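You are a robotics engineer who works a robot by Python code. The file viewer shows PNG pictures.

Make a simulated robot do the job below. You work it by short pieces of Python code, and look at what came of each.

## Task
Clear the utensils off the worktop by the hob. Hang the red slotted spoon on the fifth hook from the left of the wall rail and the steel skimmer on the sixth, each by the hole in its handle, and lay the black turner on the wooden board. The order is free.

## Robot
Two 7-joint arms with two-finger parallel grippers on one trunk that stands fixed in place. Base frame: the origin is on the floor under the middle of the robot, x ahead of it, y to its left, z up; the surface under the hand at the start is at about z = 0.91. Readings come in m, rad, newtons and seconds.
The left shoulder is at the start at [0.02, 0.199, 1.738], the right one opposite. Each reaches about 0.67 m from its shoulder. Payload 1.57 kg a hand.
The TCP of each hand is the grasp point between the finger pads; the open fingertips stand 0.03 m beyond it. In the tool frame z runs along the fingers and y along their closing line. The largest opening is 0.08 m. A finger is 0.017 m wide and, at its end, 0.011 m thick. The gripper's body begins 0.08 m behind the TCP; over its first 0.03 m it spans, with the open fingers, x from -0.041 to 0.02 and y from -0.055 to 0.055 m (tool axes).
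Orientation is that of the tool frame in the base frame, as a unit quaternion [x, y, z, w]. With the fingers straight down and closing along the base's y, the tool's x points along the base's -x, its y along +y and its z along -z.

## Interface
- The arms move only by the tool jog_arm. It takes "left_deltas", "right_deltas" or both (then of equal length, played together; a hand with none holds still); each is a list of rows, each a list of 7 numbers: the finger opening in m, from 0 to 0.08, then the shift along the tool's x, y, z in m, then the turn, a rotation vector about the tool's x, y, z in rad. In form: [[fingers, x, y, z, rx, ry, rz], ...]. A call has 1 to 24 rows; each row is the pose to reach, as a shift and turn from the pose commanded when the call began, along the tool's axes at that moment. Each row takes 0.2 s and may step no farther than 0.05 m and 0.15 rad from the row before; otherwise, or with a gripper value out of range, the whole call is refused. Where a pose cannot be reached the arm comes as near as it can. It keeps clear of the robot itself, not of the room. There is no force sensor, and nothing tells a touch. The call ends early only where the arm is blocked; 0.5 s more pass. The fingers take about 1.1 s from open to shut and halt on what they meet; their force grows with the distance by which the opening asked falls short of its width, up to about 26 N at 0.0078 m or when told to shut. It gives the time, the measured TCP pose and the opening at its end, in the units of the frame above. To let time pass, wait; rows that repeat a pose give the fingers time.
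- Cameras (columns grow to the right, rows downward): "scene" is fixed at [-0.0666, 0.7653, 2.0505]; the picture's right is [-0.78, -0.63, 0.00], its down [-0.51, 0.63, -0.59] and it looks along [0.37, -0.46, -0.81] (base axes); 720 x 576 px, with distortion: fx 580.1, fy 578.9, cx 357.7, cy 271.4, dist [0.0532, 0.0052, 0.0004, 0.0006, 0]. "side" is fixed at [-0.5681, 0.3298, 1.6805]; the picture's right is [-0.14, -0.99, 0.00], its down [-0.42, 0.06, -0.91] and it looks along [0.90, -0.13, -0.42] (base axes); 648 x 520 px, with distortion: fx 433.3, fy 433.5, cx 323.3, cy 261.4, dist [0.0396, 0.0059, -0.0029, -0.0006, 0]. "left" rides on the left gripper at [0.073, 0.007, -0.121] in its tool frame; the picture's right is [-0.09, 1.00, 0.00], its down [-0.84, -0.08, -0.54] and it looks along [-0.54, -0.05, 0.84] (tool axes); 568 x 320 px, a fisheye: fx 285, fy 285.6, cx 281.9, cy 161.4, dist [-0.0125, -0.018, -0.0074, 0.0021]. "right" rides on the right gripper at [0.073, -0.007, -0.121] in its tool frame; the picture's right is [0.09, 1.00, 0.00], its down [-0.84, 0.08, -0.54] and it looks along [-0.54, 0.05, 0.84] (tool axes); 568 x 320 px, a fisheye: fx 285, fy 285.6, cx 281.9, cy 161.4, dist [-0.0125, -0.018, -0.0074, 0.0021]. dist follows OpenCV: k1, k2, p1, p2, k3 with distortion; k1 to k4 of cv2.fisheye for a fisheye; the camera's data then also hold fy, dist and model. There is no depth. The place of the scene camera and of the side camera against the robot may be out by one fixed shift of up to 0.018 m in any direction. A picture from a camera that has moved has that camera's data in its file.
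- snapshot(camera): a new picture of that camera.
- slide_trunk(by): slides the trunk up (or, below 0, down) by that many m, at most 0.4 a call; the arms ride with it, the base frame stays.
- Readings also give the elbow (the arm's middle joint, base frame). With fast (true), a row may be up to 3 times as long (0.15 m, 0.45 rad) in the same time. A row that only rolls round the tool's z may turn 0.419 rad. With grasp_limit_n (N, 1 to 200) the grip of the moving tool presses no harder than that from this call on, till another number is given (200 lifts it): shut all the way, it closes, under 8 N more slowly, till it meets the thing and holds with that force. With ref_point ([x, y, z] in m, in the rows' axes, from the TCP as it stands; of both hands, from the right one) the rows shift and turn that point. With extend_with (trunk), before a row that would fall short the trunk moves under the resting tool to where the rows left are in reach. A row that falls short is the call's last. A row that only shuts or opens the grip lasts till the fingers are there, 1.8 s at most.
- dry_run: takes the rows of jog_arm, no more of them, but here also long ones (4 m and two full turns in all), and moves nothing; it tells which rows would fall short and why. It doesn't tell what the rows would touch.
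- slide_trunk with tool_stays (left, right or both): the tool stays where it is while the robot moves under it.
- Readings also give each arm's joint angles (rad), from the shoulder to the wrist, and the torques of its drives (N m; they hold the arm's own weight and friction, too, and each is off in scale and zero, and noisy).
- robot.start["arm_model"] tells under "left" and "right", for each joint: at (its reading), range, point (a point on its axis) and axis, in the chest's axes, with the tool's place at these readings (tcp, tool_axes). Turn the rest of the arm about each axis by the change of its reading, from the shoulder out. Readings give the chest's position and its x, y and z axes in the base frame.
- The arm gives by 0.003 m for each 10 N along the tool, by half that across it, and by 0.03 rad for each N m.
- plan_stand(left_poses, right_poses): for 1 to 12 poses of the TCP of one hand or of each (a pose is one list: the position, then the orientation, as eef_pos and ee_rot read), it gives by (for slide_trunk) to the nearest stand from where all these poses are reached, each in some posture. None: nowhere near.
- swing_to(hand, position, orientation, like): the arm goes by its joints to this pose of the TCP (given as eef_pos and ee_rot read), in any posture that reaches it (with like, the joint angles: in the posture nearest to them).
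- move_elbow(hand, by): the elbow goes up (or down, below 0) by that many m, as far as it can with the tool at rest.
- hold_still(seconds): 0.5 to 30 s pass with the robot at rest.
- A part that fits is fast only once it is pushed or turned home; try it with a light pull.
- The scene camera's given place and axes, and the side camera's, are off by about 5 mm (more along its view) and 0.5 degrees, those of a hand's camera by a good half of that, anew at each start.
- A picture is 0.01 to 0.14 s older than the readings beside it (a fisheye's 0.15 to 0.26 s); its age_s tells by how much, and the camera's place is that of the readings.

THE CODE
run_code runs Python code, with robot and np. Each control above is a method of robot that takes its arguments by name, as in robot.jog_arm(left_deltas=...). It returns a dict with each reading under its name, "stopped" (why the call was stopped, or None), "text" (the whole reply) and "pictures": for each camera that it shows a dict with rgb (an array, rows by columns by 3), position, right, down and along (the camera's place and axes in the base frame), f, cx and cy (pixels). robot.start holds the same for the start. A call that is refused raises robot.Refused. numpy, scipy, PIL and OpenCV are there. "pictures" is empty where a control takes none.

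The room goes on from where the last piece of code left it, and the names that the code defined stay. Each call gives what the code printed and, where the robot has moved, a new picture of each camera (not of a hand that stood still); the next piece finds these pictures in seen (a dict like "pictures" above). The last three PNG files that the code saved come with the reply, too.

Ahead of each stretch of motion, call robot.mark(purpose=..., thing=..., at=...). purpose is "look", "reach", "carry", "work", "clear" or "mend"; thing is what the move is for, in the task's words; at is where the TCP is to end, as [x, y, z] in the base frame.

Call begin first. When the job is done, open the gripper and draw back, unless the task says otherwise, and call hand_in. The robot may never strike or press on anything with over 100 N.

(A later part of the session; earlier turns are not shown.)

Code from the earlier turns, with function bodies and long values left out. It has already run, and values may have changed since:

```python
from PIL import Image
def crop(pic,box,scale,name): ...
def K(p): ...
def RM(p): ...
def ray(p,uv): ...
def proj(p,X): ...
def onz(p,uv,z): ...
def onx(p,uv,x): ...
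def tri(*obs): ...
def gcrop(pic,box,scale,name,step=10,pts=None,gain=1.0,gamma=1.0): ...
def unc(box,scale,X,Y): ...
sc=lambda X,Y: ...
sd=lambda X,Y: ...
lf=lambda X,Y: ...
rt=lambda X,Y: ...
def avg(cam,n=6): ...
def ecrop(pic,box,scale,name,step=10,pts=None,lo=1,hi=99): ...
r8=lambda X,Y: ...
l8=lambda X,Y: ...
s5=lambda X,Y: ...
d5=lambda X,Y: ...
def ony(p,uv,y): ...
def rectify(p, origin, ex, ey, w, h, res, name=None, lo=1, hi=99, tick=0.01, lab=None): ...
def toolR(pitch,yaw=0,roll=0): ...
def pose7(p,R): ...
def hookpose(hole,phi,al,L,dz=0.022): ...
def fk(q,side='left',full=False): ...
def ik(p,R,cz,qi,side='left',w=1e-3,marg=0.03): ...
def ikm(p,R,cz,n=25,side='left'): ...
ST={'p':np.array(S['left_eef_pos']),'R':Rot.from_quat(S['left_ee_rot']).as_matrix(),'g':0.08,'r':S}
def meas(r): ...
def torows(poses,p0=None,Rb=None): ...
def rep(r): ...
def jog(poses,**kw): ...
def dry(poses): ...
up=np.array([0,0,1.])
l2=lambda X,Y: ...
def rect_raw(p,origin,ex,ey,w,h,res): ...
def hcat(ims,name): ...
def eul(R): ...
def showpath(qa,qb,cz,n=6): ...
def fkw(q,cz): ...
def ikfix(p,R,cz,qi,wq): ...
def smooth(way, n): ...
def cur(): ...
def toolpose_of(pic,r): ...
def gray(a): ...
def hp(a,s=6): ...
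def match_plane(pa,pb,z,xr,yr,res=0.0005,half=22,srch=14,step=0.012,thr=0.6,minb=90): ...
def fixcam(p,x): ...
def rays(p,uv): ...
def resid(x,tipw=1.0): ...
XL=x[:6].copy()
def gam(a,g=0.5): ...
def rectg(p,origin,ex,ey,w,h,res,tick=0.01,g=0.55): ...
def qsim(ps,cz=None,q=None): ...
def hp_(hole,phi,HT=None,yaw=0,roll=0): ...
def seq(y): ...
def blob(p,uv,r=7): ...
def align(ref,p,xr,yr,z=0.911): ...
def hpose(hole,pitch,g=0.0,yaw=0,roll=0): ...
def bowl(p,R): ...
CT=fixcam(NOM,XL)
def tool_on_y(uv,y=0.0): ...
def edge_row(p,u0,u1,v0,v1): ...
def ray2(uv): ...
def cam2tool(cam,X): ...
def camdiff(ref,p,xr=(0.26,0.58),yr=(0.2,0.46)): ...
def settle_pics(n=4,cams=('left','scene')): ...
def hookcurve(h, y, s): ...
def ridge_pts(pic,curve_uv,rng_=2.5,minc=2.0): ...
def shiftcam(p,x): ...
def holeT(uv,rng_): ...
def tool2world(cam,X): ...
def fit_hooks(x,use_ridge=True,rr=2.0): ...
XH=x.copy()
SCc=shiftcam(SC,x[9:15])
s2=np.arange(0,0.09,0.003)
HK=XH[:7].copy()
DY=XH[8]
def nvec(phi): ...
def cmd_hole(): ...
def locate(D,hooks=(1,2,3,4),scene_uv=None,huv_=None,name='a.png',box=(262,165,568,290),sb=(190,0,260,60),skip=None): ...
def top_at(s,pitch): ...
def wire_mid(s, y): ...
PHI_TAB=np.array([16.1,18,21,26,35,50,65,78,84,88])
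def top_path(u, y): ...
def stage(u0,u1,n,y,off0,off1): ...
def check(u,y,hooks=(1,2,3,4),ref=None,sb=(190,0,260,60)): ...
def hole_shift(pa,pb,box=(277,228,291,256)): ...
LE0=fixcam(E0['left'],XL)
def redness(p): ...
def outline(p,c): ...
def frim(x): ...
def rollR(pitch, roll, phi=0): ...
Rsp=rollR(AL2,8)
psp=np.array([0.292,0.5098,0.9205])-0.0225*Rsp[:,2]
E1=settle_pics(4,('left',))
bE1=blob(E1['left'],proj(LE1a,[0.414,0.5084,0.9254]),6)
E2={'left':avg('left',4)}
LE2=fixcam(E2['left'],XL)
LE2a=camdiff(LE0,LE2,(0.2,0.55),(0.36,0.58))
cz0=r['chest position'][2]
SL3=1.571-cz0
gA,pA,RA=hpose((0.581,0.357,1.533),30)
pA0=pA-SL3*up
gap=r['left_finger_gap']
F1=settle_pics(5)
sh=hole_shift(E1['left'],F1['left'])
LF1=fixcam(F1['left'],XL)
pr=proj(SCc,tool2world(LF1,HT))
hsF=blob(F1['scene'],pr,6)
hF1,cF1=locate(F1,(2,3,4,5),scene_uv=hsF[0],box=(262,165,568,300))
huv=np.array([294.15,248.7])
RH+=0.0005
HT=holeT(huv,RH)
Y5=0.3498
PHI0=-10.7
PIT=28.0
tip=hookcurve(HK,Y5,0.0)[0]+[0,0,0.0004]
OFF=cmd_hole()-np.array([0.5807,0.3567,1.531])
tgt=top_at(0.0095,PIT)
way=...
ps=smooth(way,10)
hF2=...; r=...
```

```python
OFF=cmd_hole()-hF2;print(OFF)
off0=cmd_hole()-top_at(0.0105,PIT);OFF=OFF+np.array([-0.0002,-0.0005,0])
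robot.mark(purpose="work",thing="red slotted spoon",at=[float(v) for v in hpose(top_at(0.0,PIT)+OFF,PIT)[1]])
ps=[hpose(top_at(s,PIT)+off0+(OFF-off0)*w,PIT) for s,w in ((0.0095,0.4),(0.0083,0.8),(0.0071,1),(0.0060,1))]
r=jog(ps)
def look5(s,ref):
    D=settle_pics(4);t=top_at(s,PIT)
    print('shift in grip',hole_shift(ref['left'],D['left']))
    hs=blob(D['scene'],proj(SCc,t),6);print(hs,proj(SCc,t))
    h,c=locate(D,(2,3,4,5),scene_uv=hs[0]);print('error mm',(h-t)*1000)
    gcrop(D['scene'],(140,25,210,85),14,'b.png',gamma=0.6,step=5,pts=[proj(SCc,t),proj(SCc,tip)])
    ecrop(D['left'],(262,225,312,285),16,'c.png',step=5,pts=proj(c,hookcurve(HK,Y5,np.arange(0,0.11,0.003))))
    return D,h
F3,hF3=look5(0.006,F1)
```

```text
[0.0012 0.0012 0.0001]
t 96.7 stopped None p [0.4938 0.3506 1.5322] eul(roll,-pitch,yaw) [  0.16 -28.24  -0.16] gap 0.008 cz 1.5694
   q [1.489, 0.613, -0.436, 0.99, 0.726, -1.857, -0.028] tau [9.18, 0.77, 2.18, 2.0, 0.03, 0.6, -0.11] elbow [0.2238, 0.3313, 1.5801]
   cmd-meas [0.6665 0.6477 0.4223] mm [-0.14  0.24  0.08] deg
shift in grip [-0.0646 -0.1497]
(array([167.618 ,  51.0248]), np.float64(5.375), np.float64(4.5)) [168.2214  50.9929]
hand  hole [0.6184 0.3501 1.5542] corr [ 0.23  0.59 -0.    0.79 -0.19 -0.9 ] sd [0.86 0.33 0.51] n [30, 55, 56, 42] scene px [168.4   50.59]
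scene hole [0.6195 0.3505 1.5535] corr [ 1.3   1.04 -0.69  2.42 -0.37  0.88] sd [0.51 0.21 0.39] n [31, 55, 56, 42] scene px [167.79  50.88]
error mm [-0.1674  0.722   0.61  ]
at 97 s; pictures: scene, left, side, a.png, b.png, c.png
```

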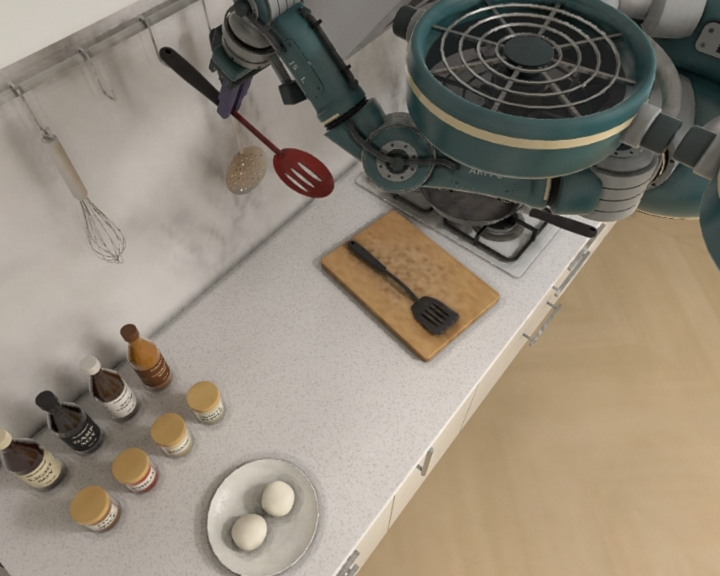

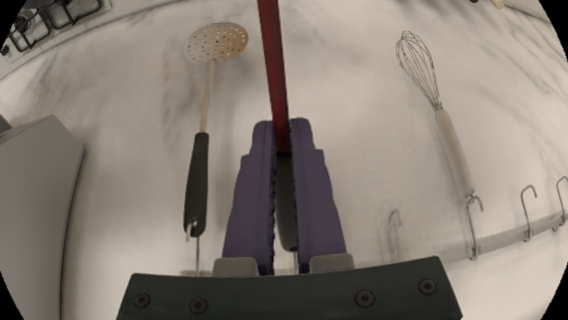

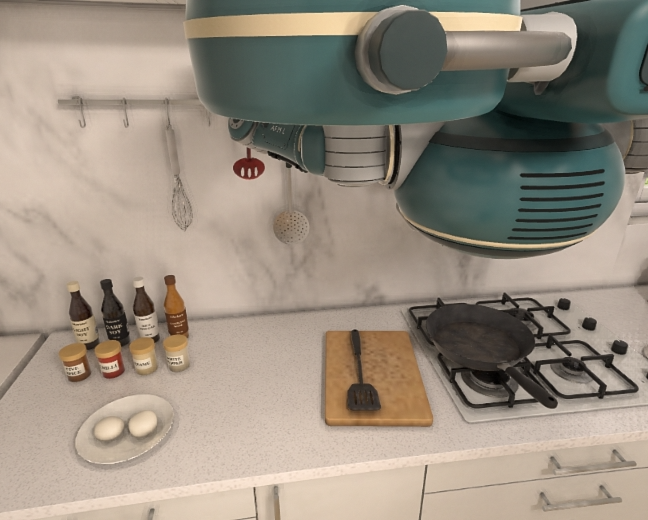

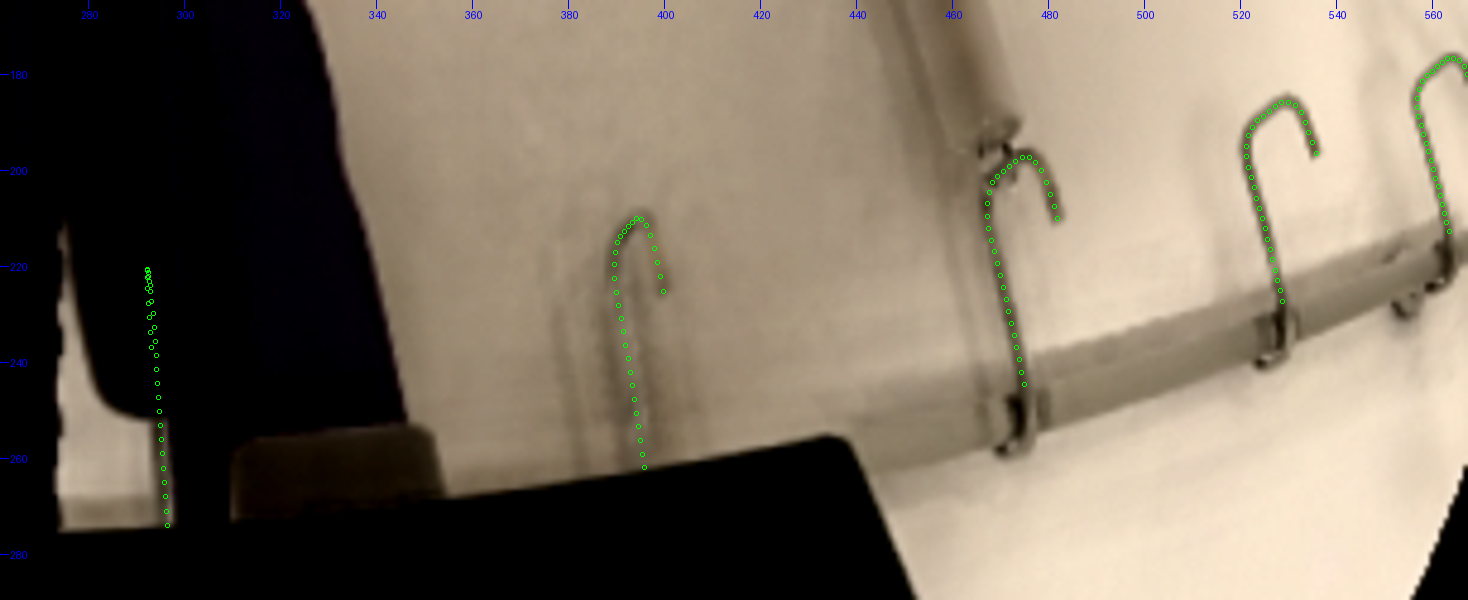

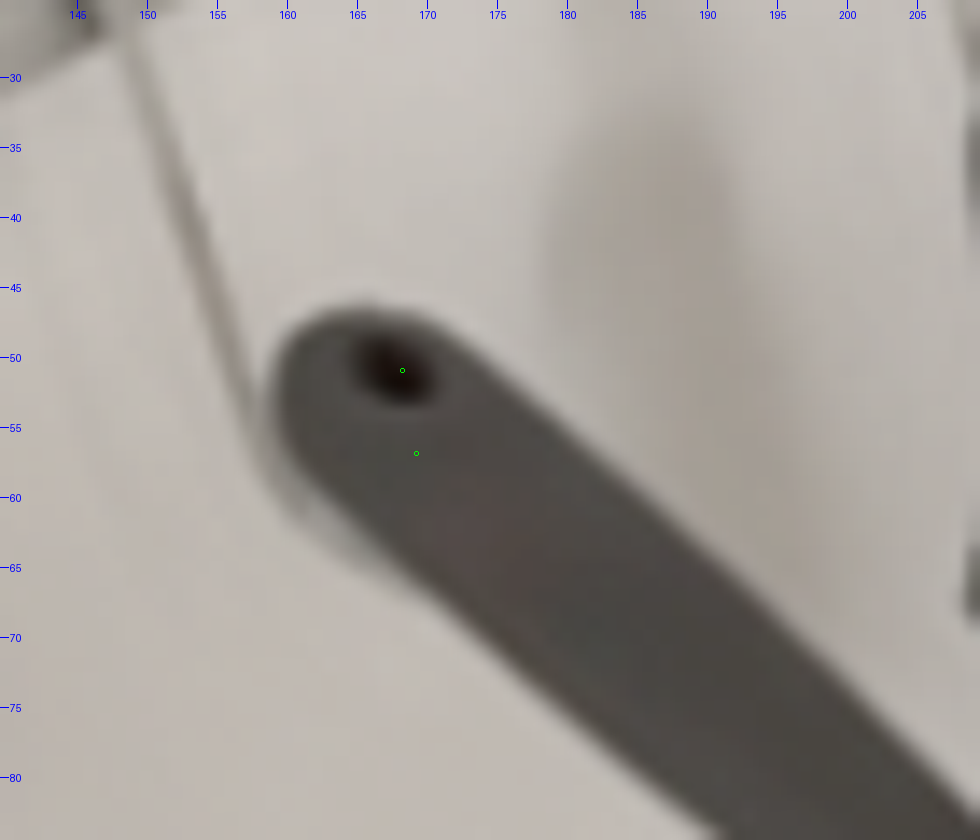

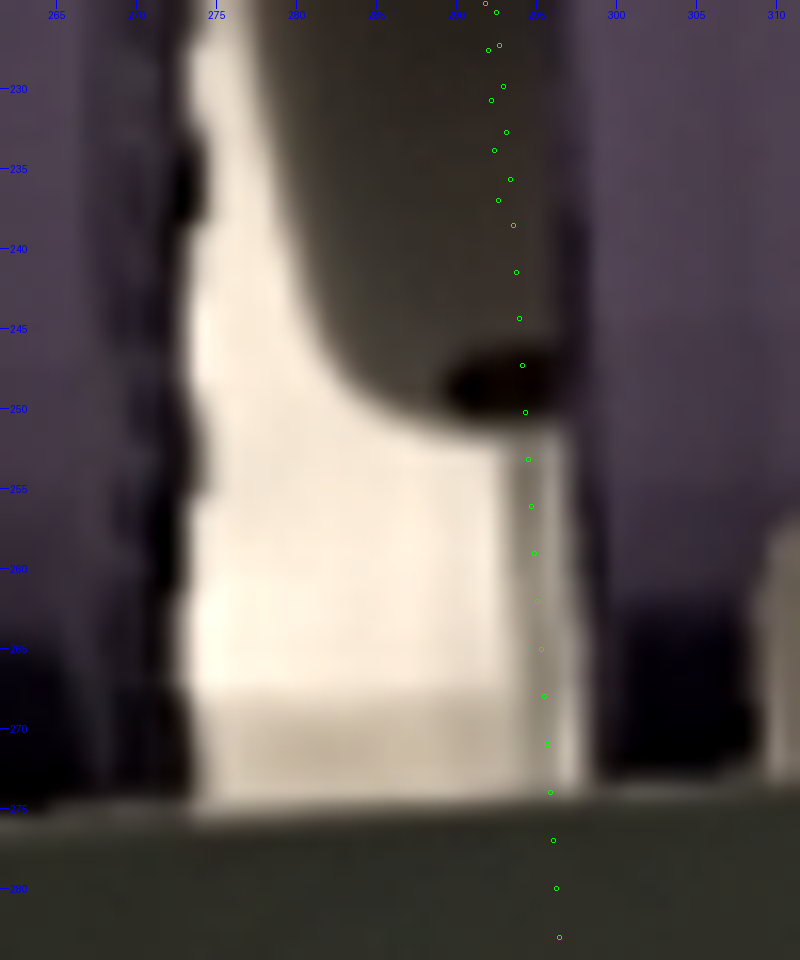

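```python
off0=OFF.copy();OFF=OFF+np.array([0.0001,-0.0010,-0.0003])
ps=[hpose(top_at(s,PIT)+off0+(OFF-off0)*w,PIT) for s,w in ((0.0052,0.6),(0.004,1),(0.0027,1),(0.0013,1),(0.0,1))]
r=jog(ps)
F4,hF4=look5(0.0,F1)
```

```text
t 98.6 stopped None p [0.4944 0.3498 1.5253] eul(roll,-pitch,yaw) [  0.16 -28.24  -0.16] gap 0.008 cz 1.5694
   q [1.459, 0.614, -0.431, 1.012, 0.73, -1.847, -0.017] tau [9.3, 1.36, 2.38, 2.34, 0.06, 0.57, -0.06] elbow [0.2232, 0.3274, 1.5732]
   cmd-meas [0.7937 0.4477 1.0551] mm [-0.14  0.24  0.08] deg
shift in grip [-0.1186 -0.2489]
(array([169.0581,  54.4274]), np.float64(5.375), np.float64(4.25)) [169.0555  54.5839]
hand  hole [0.6198 0.3489 1.5465] corr [ 0.48  0.57 -1.23  1.15 -0.56 -0.69] sd [0.87 0.33 0.51] n [35, 56, 56, 29] scene px [169.84  54.66]
scene hole [0.6208 0.3492 1.5466] corr [ 1.48  0.87 -1.21  0.68 -0.4   1.42] sd [0.5  0.21 0.35] n [34, 56, 56, 29] scene px [169.21  54.47]
error mm [ 0.5143 -0.6103 -0.3434]
at 99 s; pictures: scene, left, side, a.png, b.png, c.png
```

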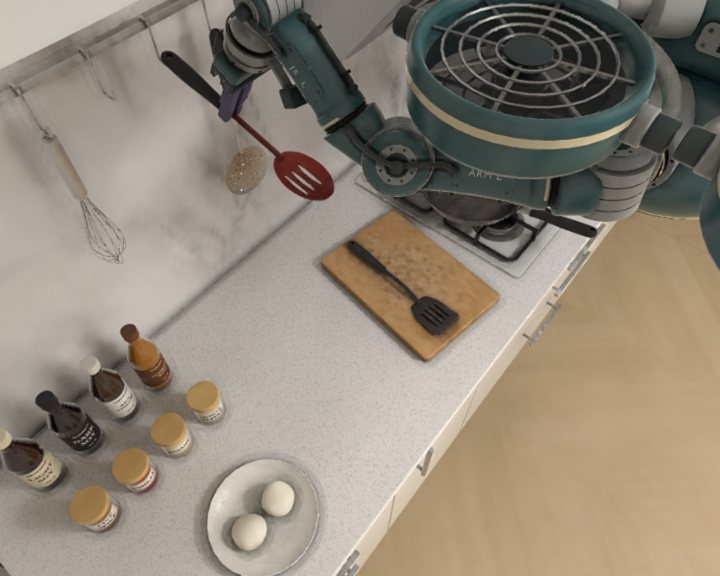

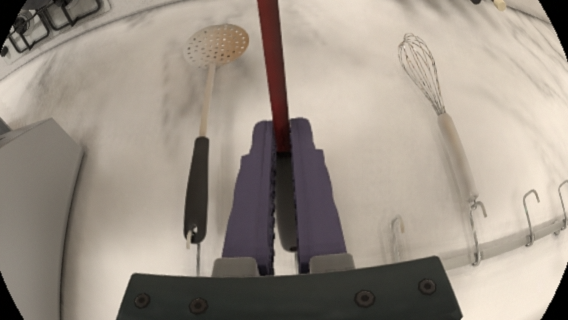

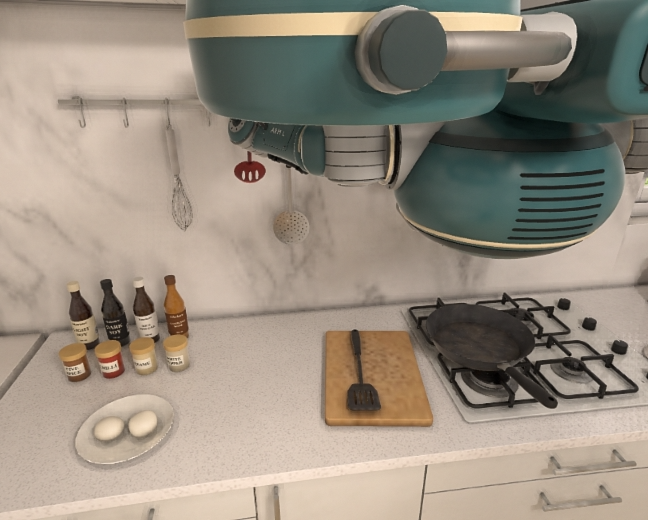

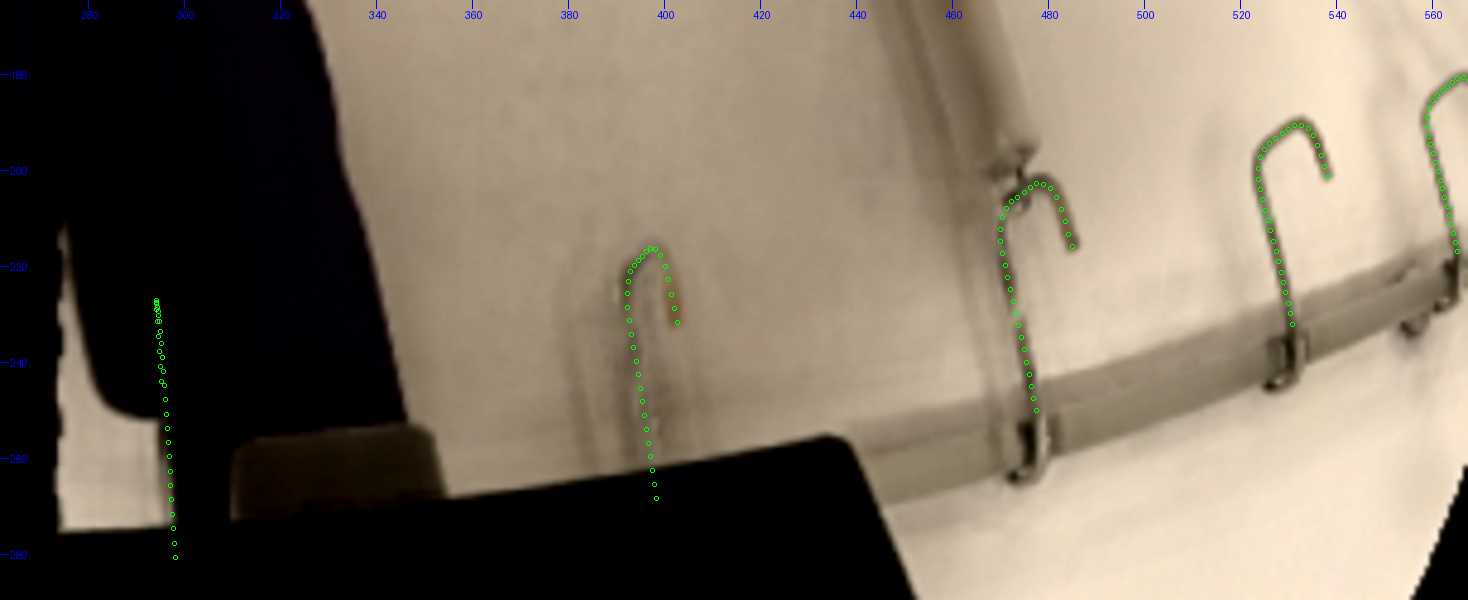

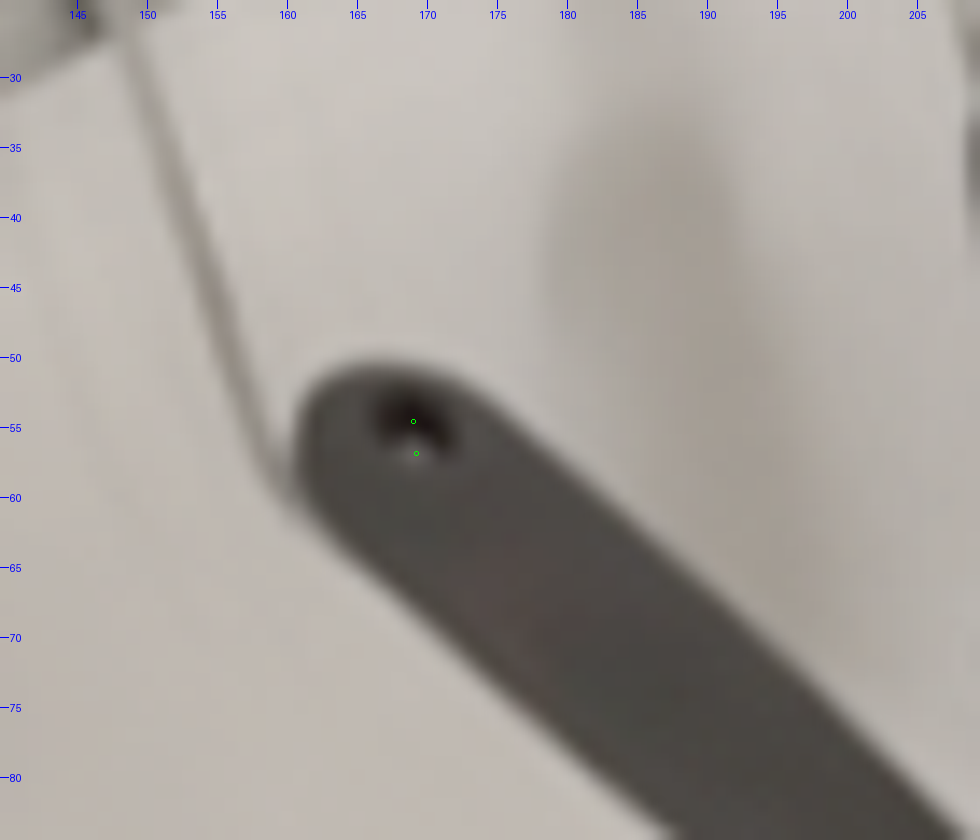

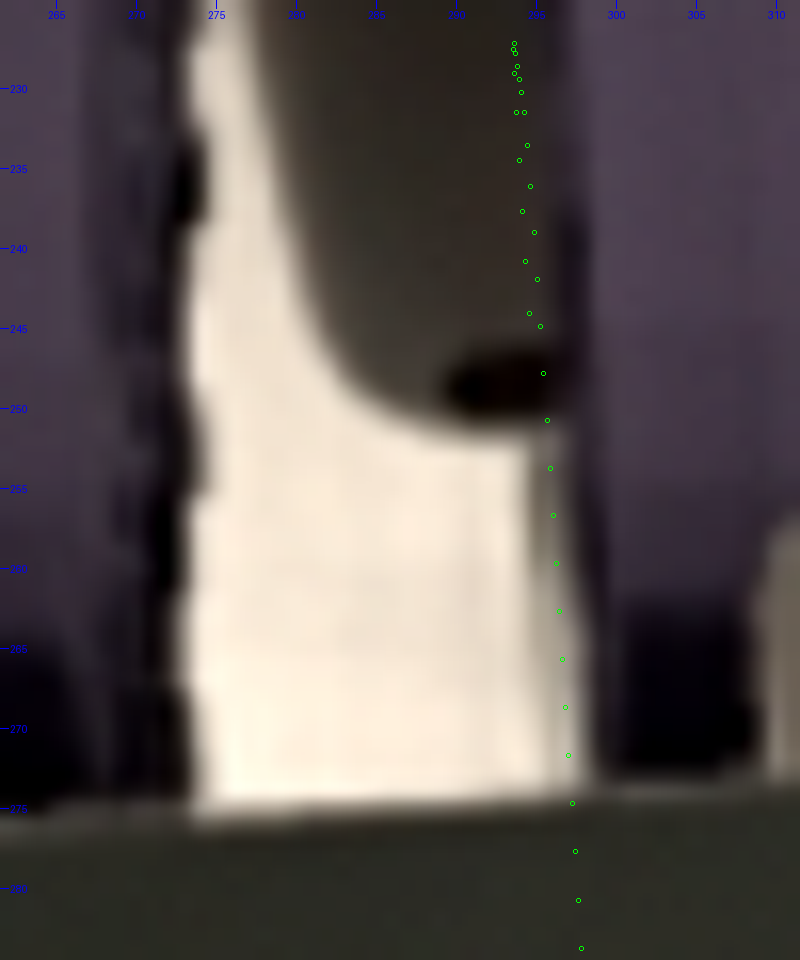

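```python
off0=cmd_hole()-top_path(0,Y5)[0];OFF=cmd_hole()-np.array([0.6204,0.3494,1.5466])+[0,0,-0.0005];print(off0,OFF)
ps=stage(0,4.2,20,Y5,off0,OFF);qsim(ps)
robot.mark(purpose="work",thing="red slotted spoon",at=[float(v) for v in hpose(top_path(8.5,Y5)[0]+OFF,top_path(8.5,Y5)[1])[1]])
r=jog(ps)
G1,g1=check(4.2,Y5,(2,3,4,5),F1['left'],(140,30,210,90))
```

```text
[ 0.0012 -0.0003  0.0003] [ 0.0009  0.0001 -0.0004]
max joint speed [0.2  0.06 0.08 0.21 0.03 0.15 0.06] end [ 0.88  0.75 -0.21  1.53  0.75 -1.43  0.12] err 0.0
t 103.4 stopped None p [0.512  0.3493 1.4679] eul(roll,-pitch,yaw) [ -0.07 -49.03   0.16] gap 0.008 cz 1.5694
   q [0.876, 0.754, -0.204, 1.538, 0.747, -1.429, 0.127] tau [8.21, 3.98, 2.9, 1.54, -0.01, 0.38, -0.12] elbow [0.1742, 0.3598, 1.4817]
   cmd-meas [-0.3571  1.3477 -0.045 ] mm [ 0.05  0.33 -0.1 ] deg
shift in grip [0.0094 0.0477]
hand  hole [0.623  0.3498 1.5322] corr [ 1.18  0.45 -0.17  2.78 -0.43 -0.3 ] sd [0.99 0.42 0.46] n [22, 39, 46, 37] scene px [170.53  62.96]
error mm [1.446  0.0333 0.2917]
at 104 s; pictures: scene, left, side, a.png, b.png, c.png
```

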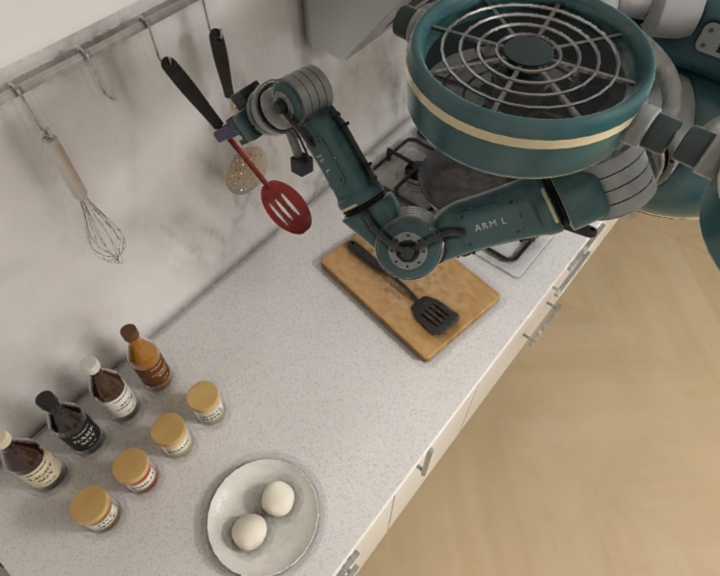

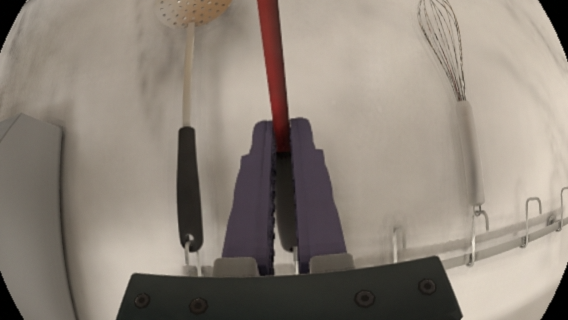

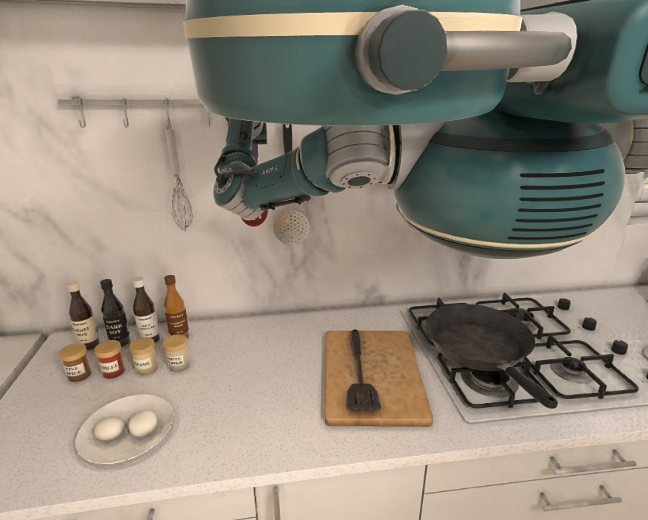

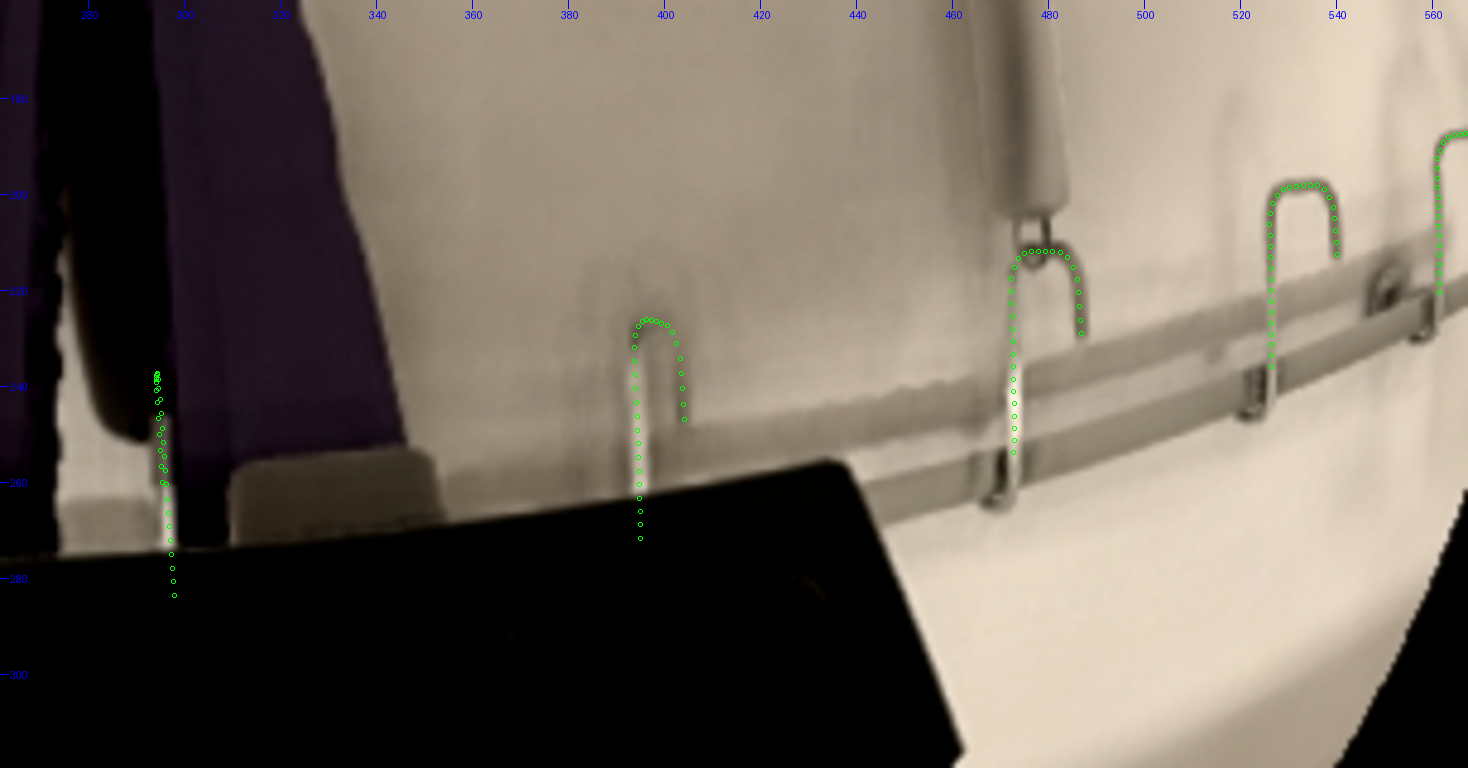

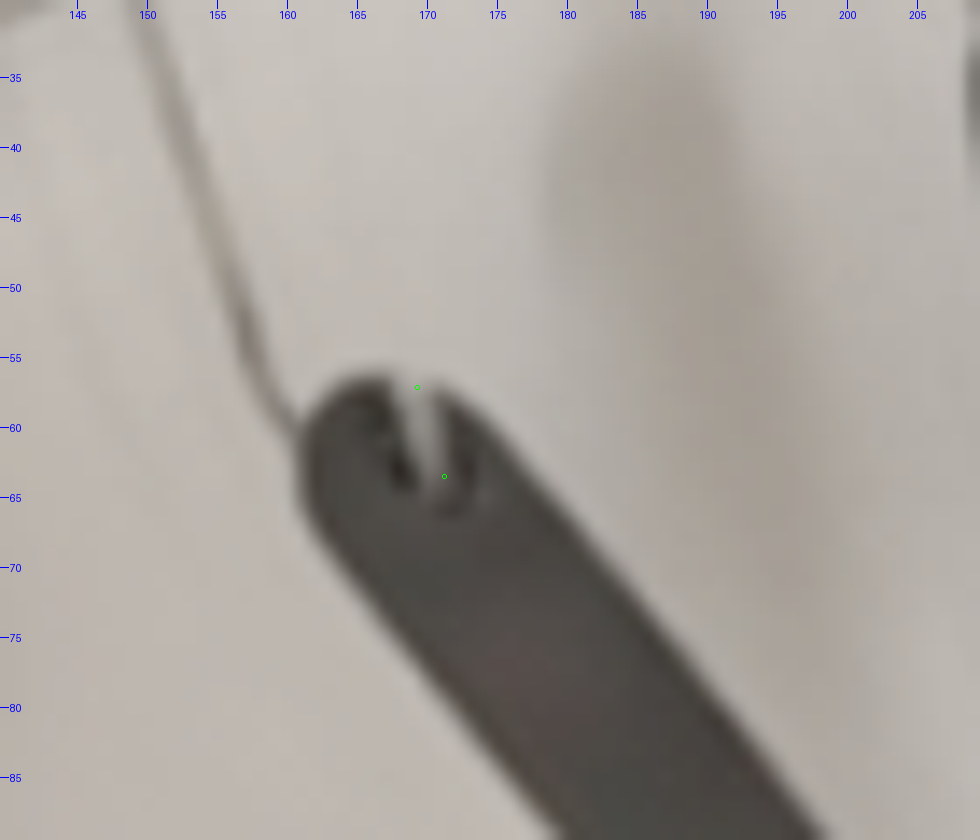

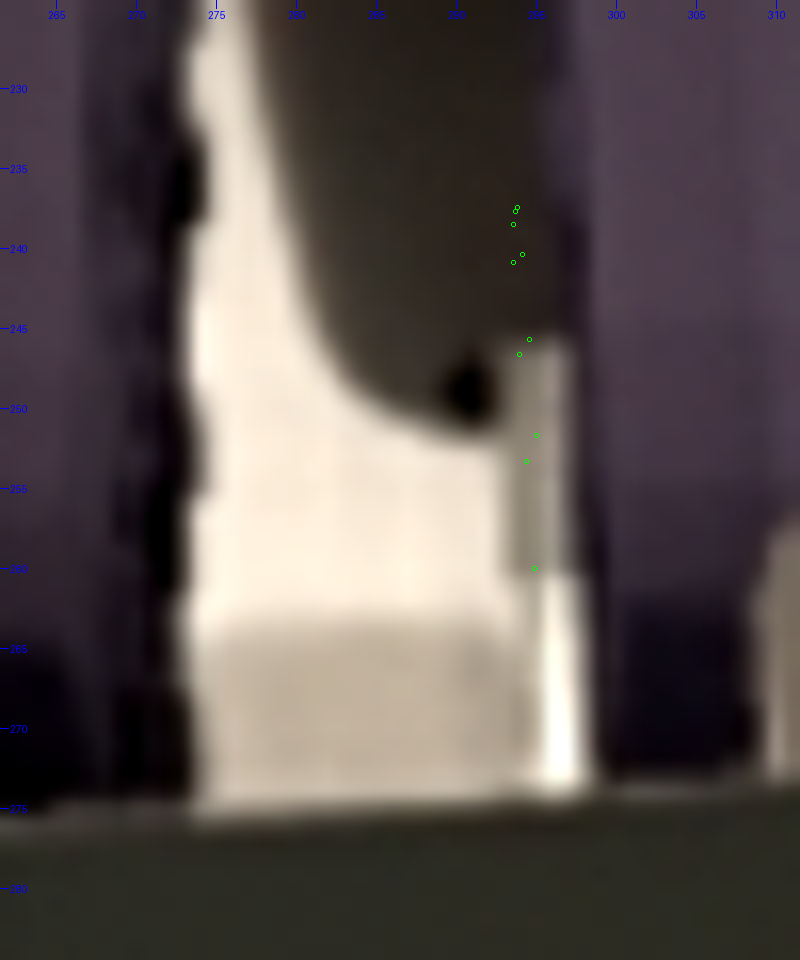

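```python
off0=OFF.copy();OFF=OFF+np.array([-0.0007,0,-0.0002])
ps1=stage(4.2,6.3,20,Y5,off0,OFF);ps2=stage(6.3,8.7,18,Y5,OFF,OFF);Q=qsim(ps1+ps2)
r=dry((ps1+ps2)[1::2])
if 'every row' in r['text']:
    r=jog(ps1)
    G2,g2=check(6.3,Y5,(2,3,4,5),F1['left'],(140,30,210,90))
```

```text
max joint speed [0.16 0.09 0.34 0.29 0.15 0.33 0.2 ] end [ 0.86  0.57 -0.79  0.64  0.75  0.41  0.19] err 0.0
every row is in reach
t 108.3 stopped None p [0.5618 0.3503 1.4142] eul(roll,-pitch,yaw) [ -0.48 -79.54   0.4 ] gap 0.008 cz 1.5694
   q [0.499, 0.599, -0.103, 1.398, 0.627, -0.48, -0.023] tau [7.11, 4.47, 2.99, 2.96, 0.0, 0.75, -0.09] elbow [0.1368, 0.33, 1.407]
   cmd-meas [0.7744 0.3477 0.2948] mm [ 0.09 -0.06  0.07] deg
shift in grip [-0.1226  0.5609]
hand  hole [0.6258 0.3494 1.5259] corr [ 1.28  0.37 -0.19 -2.92 -0.5  -0.71] sd [0.81 0.34 0.67] n [38, 51, 53, 28] scene px [170.6   65.84]
error mm [ 1.0433 -0.3744 -0.6585]
at 109 s; pictures: scene, left, side, a.png, b.png, c.png
```

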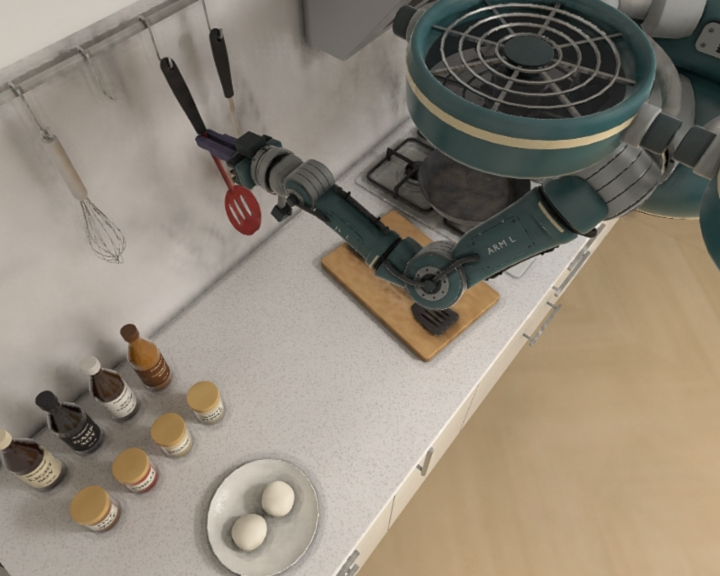

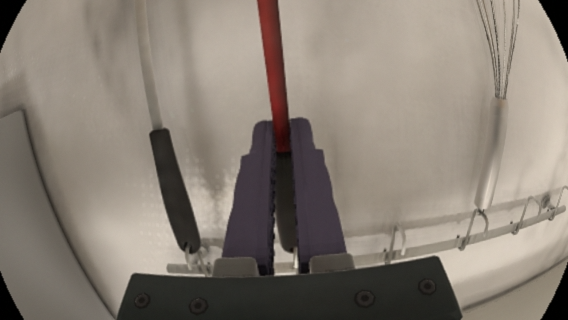

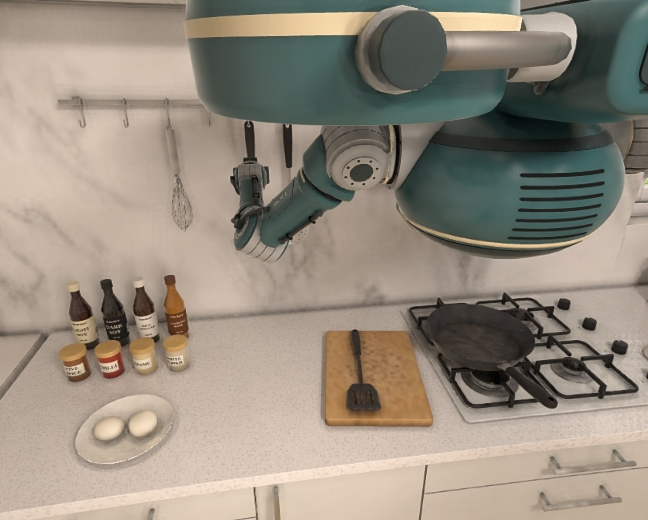

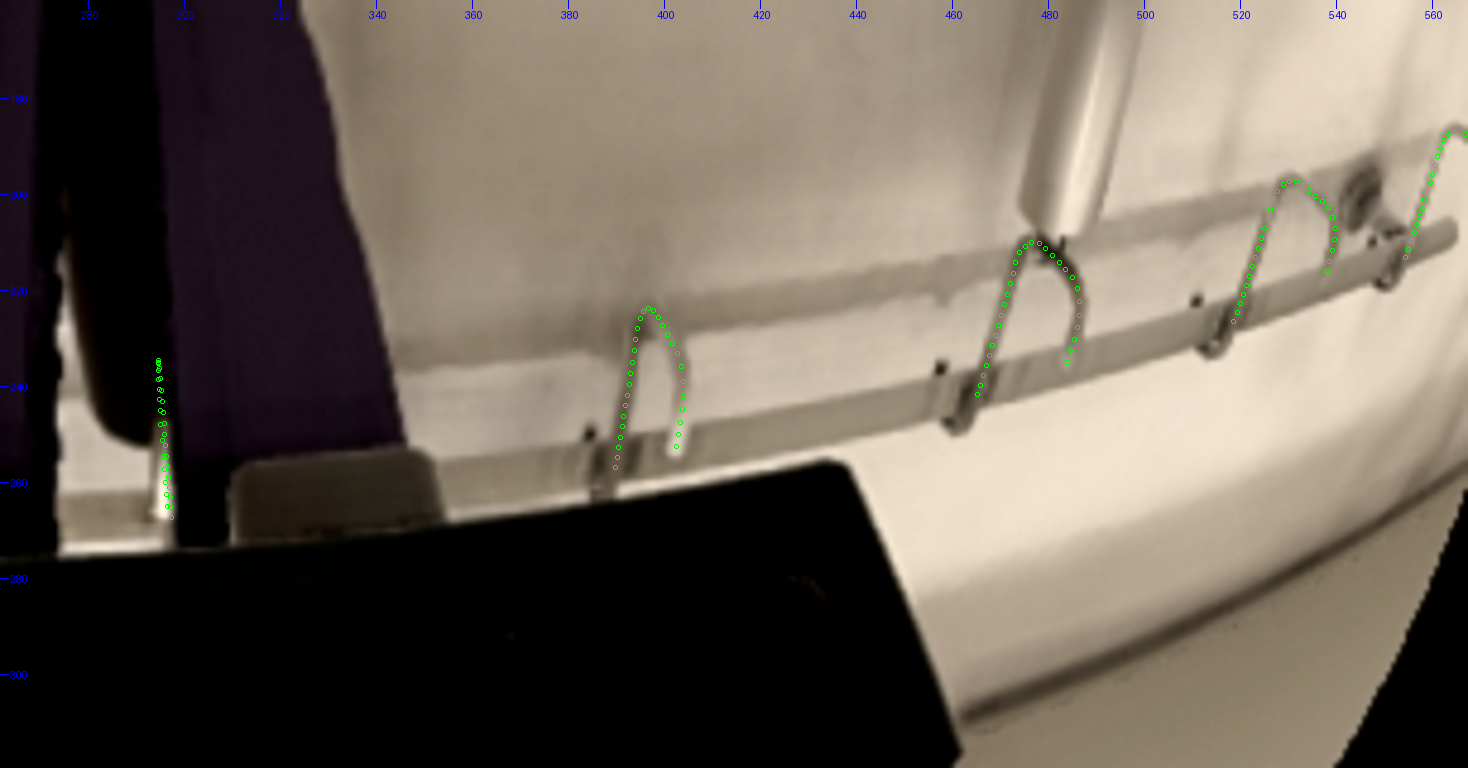

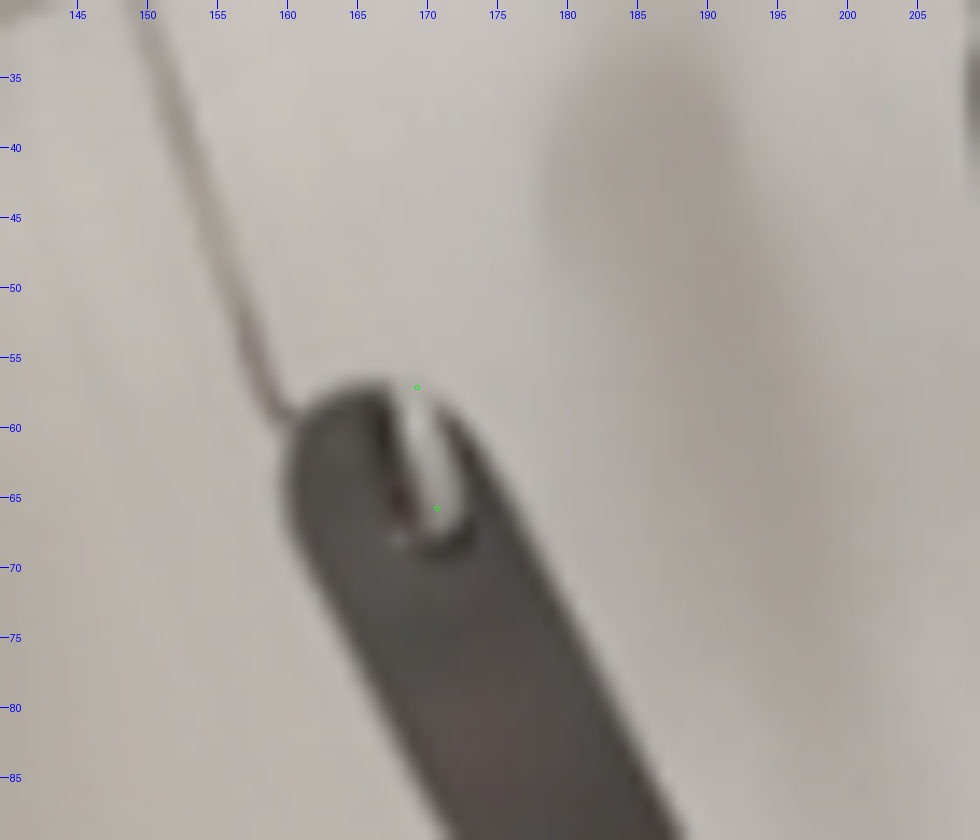

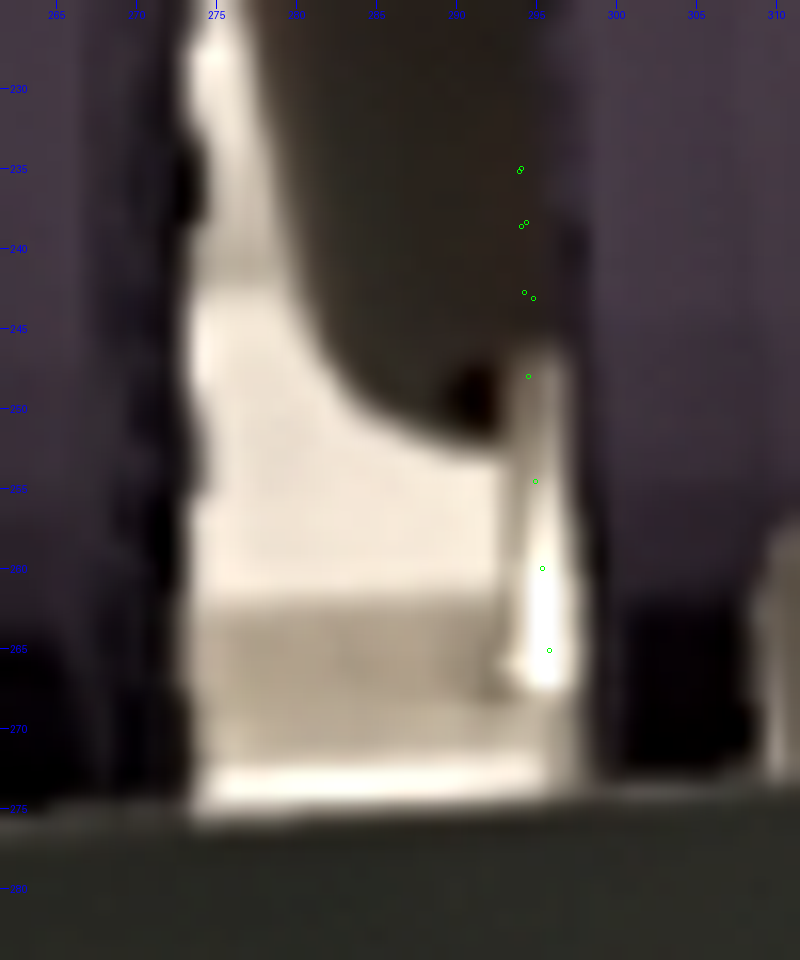

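```python
off0=OFF.copy();OFF=OFF+np.array([-0.0003,0,0.0005])
ps2=stage(6.3,8.7,18,Y5,off0,OFF);Q=qsim(ps2)
r=dry(ps2)
if 'every row' in r['text']:
    r=jog(ps2)
    G3,g3=check(8.7,Y5,(2,3,4,5),F1['left'],(140,30,210,90))
```

```text
max joint speed [0.16 0.09 0.33 0.29 0.14 0.33 0.2 ] end [ 0.85  0.57 -0.78  0.65  0.75  0.41  0.19] err 0.0
every row is in reach
t 112.7 stopped None p [0.6058 0.3504 1.3982] eul(roll,-pitch,yaw) [ 179.23  -82.78 -179.48] gap 0.008 cz 1.5694
   q [0.848, 0.583, -0.792, 0.668, 0.787, 0.401, 0.166] tau [9.87, 3.37, 2.62, 2.07, 0.07, 1.12, -0.07] elbow [0.19, 0.3145, 1.4456]
   cmd-meas [-0.0847  0.2477  0.1796] mm [-0.1  -0.28  0.24] deg
shift in grip [0.2584 0.2858]
hand  hole [0.6323 0.3492 1.5227] corr [ 1.34  2.45 -0.69  0.78 -0.4   0.15] sd [0.6  0.33 0.77] n [42, 49, 56, 18] scene px [168.39  65.97]
error mm [ 1.3671 -0.6081 -1.0527]
at 113 s; pictures: scene, left, side, a.png, b.png, c.png
```

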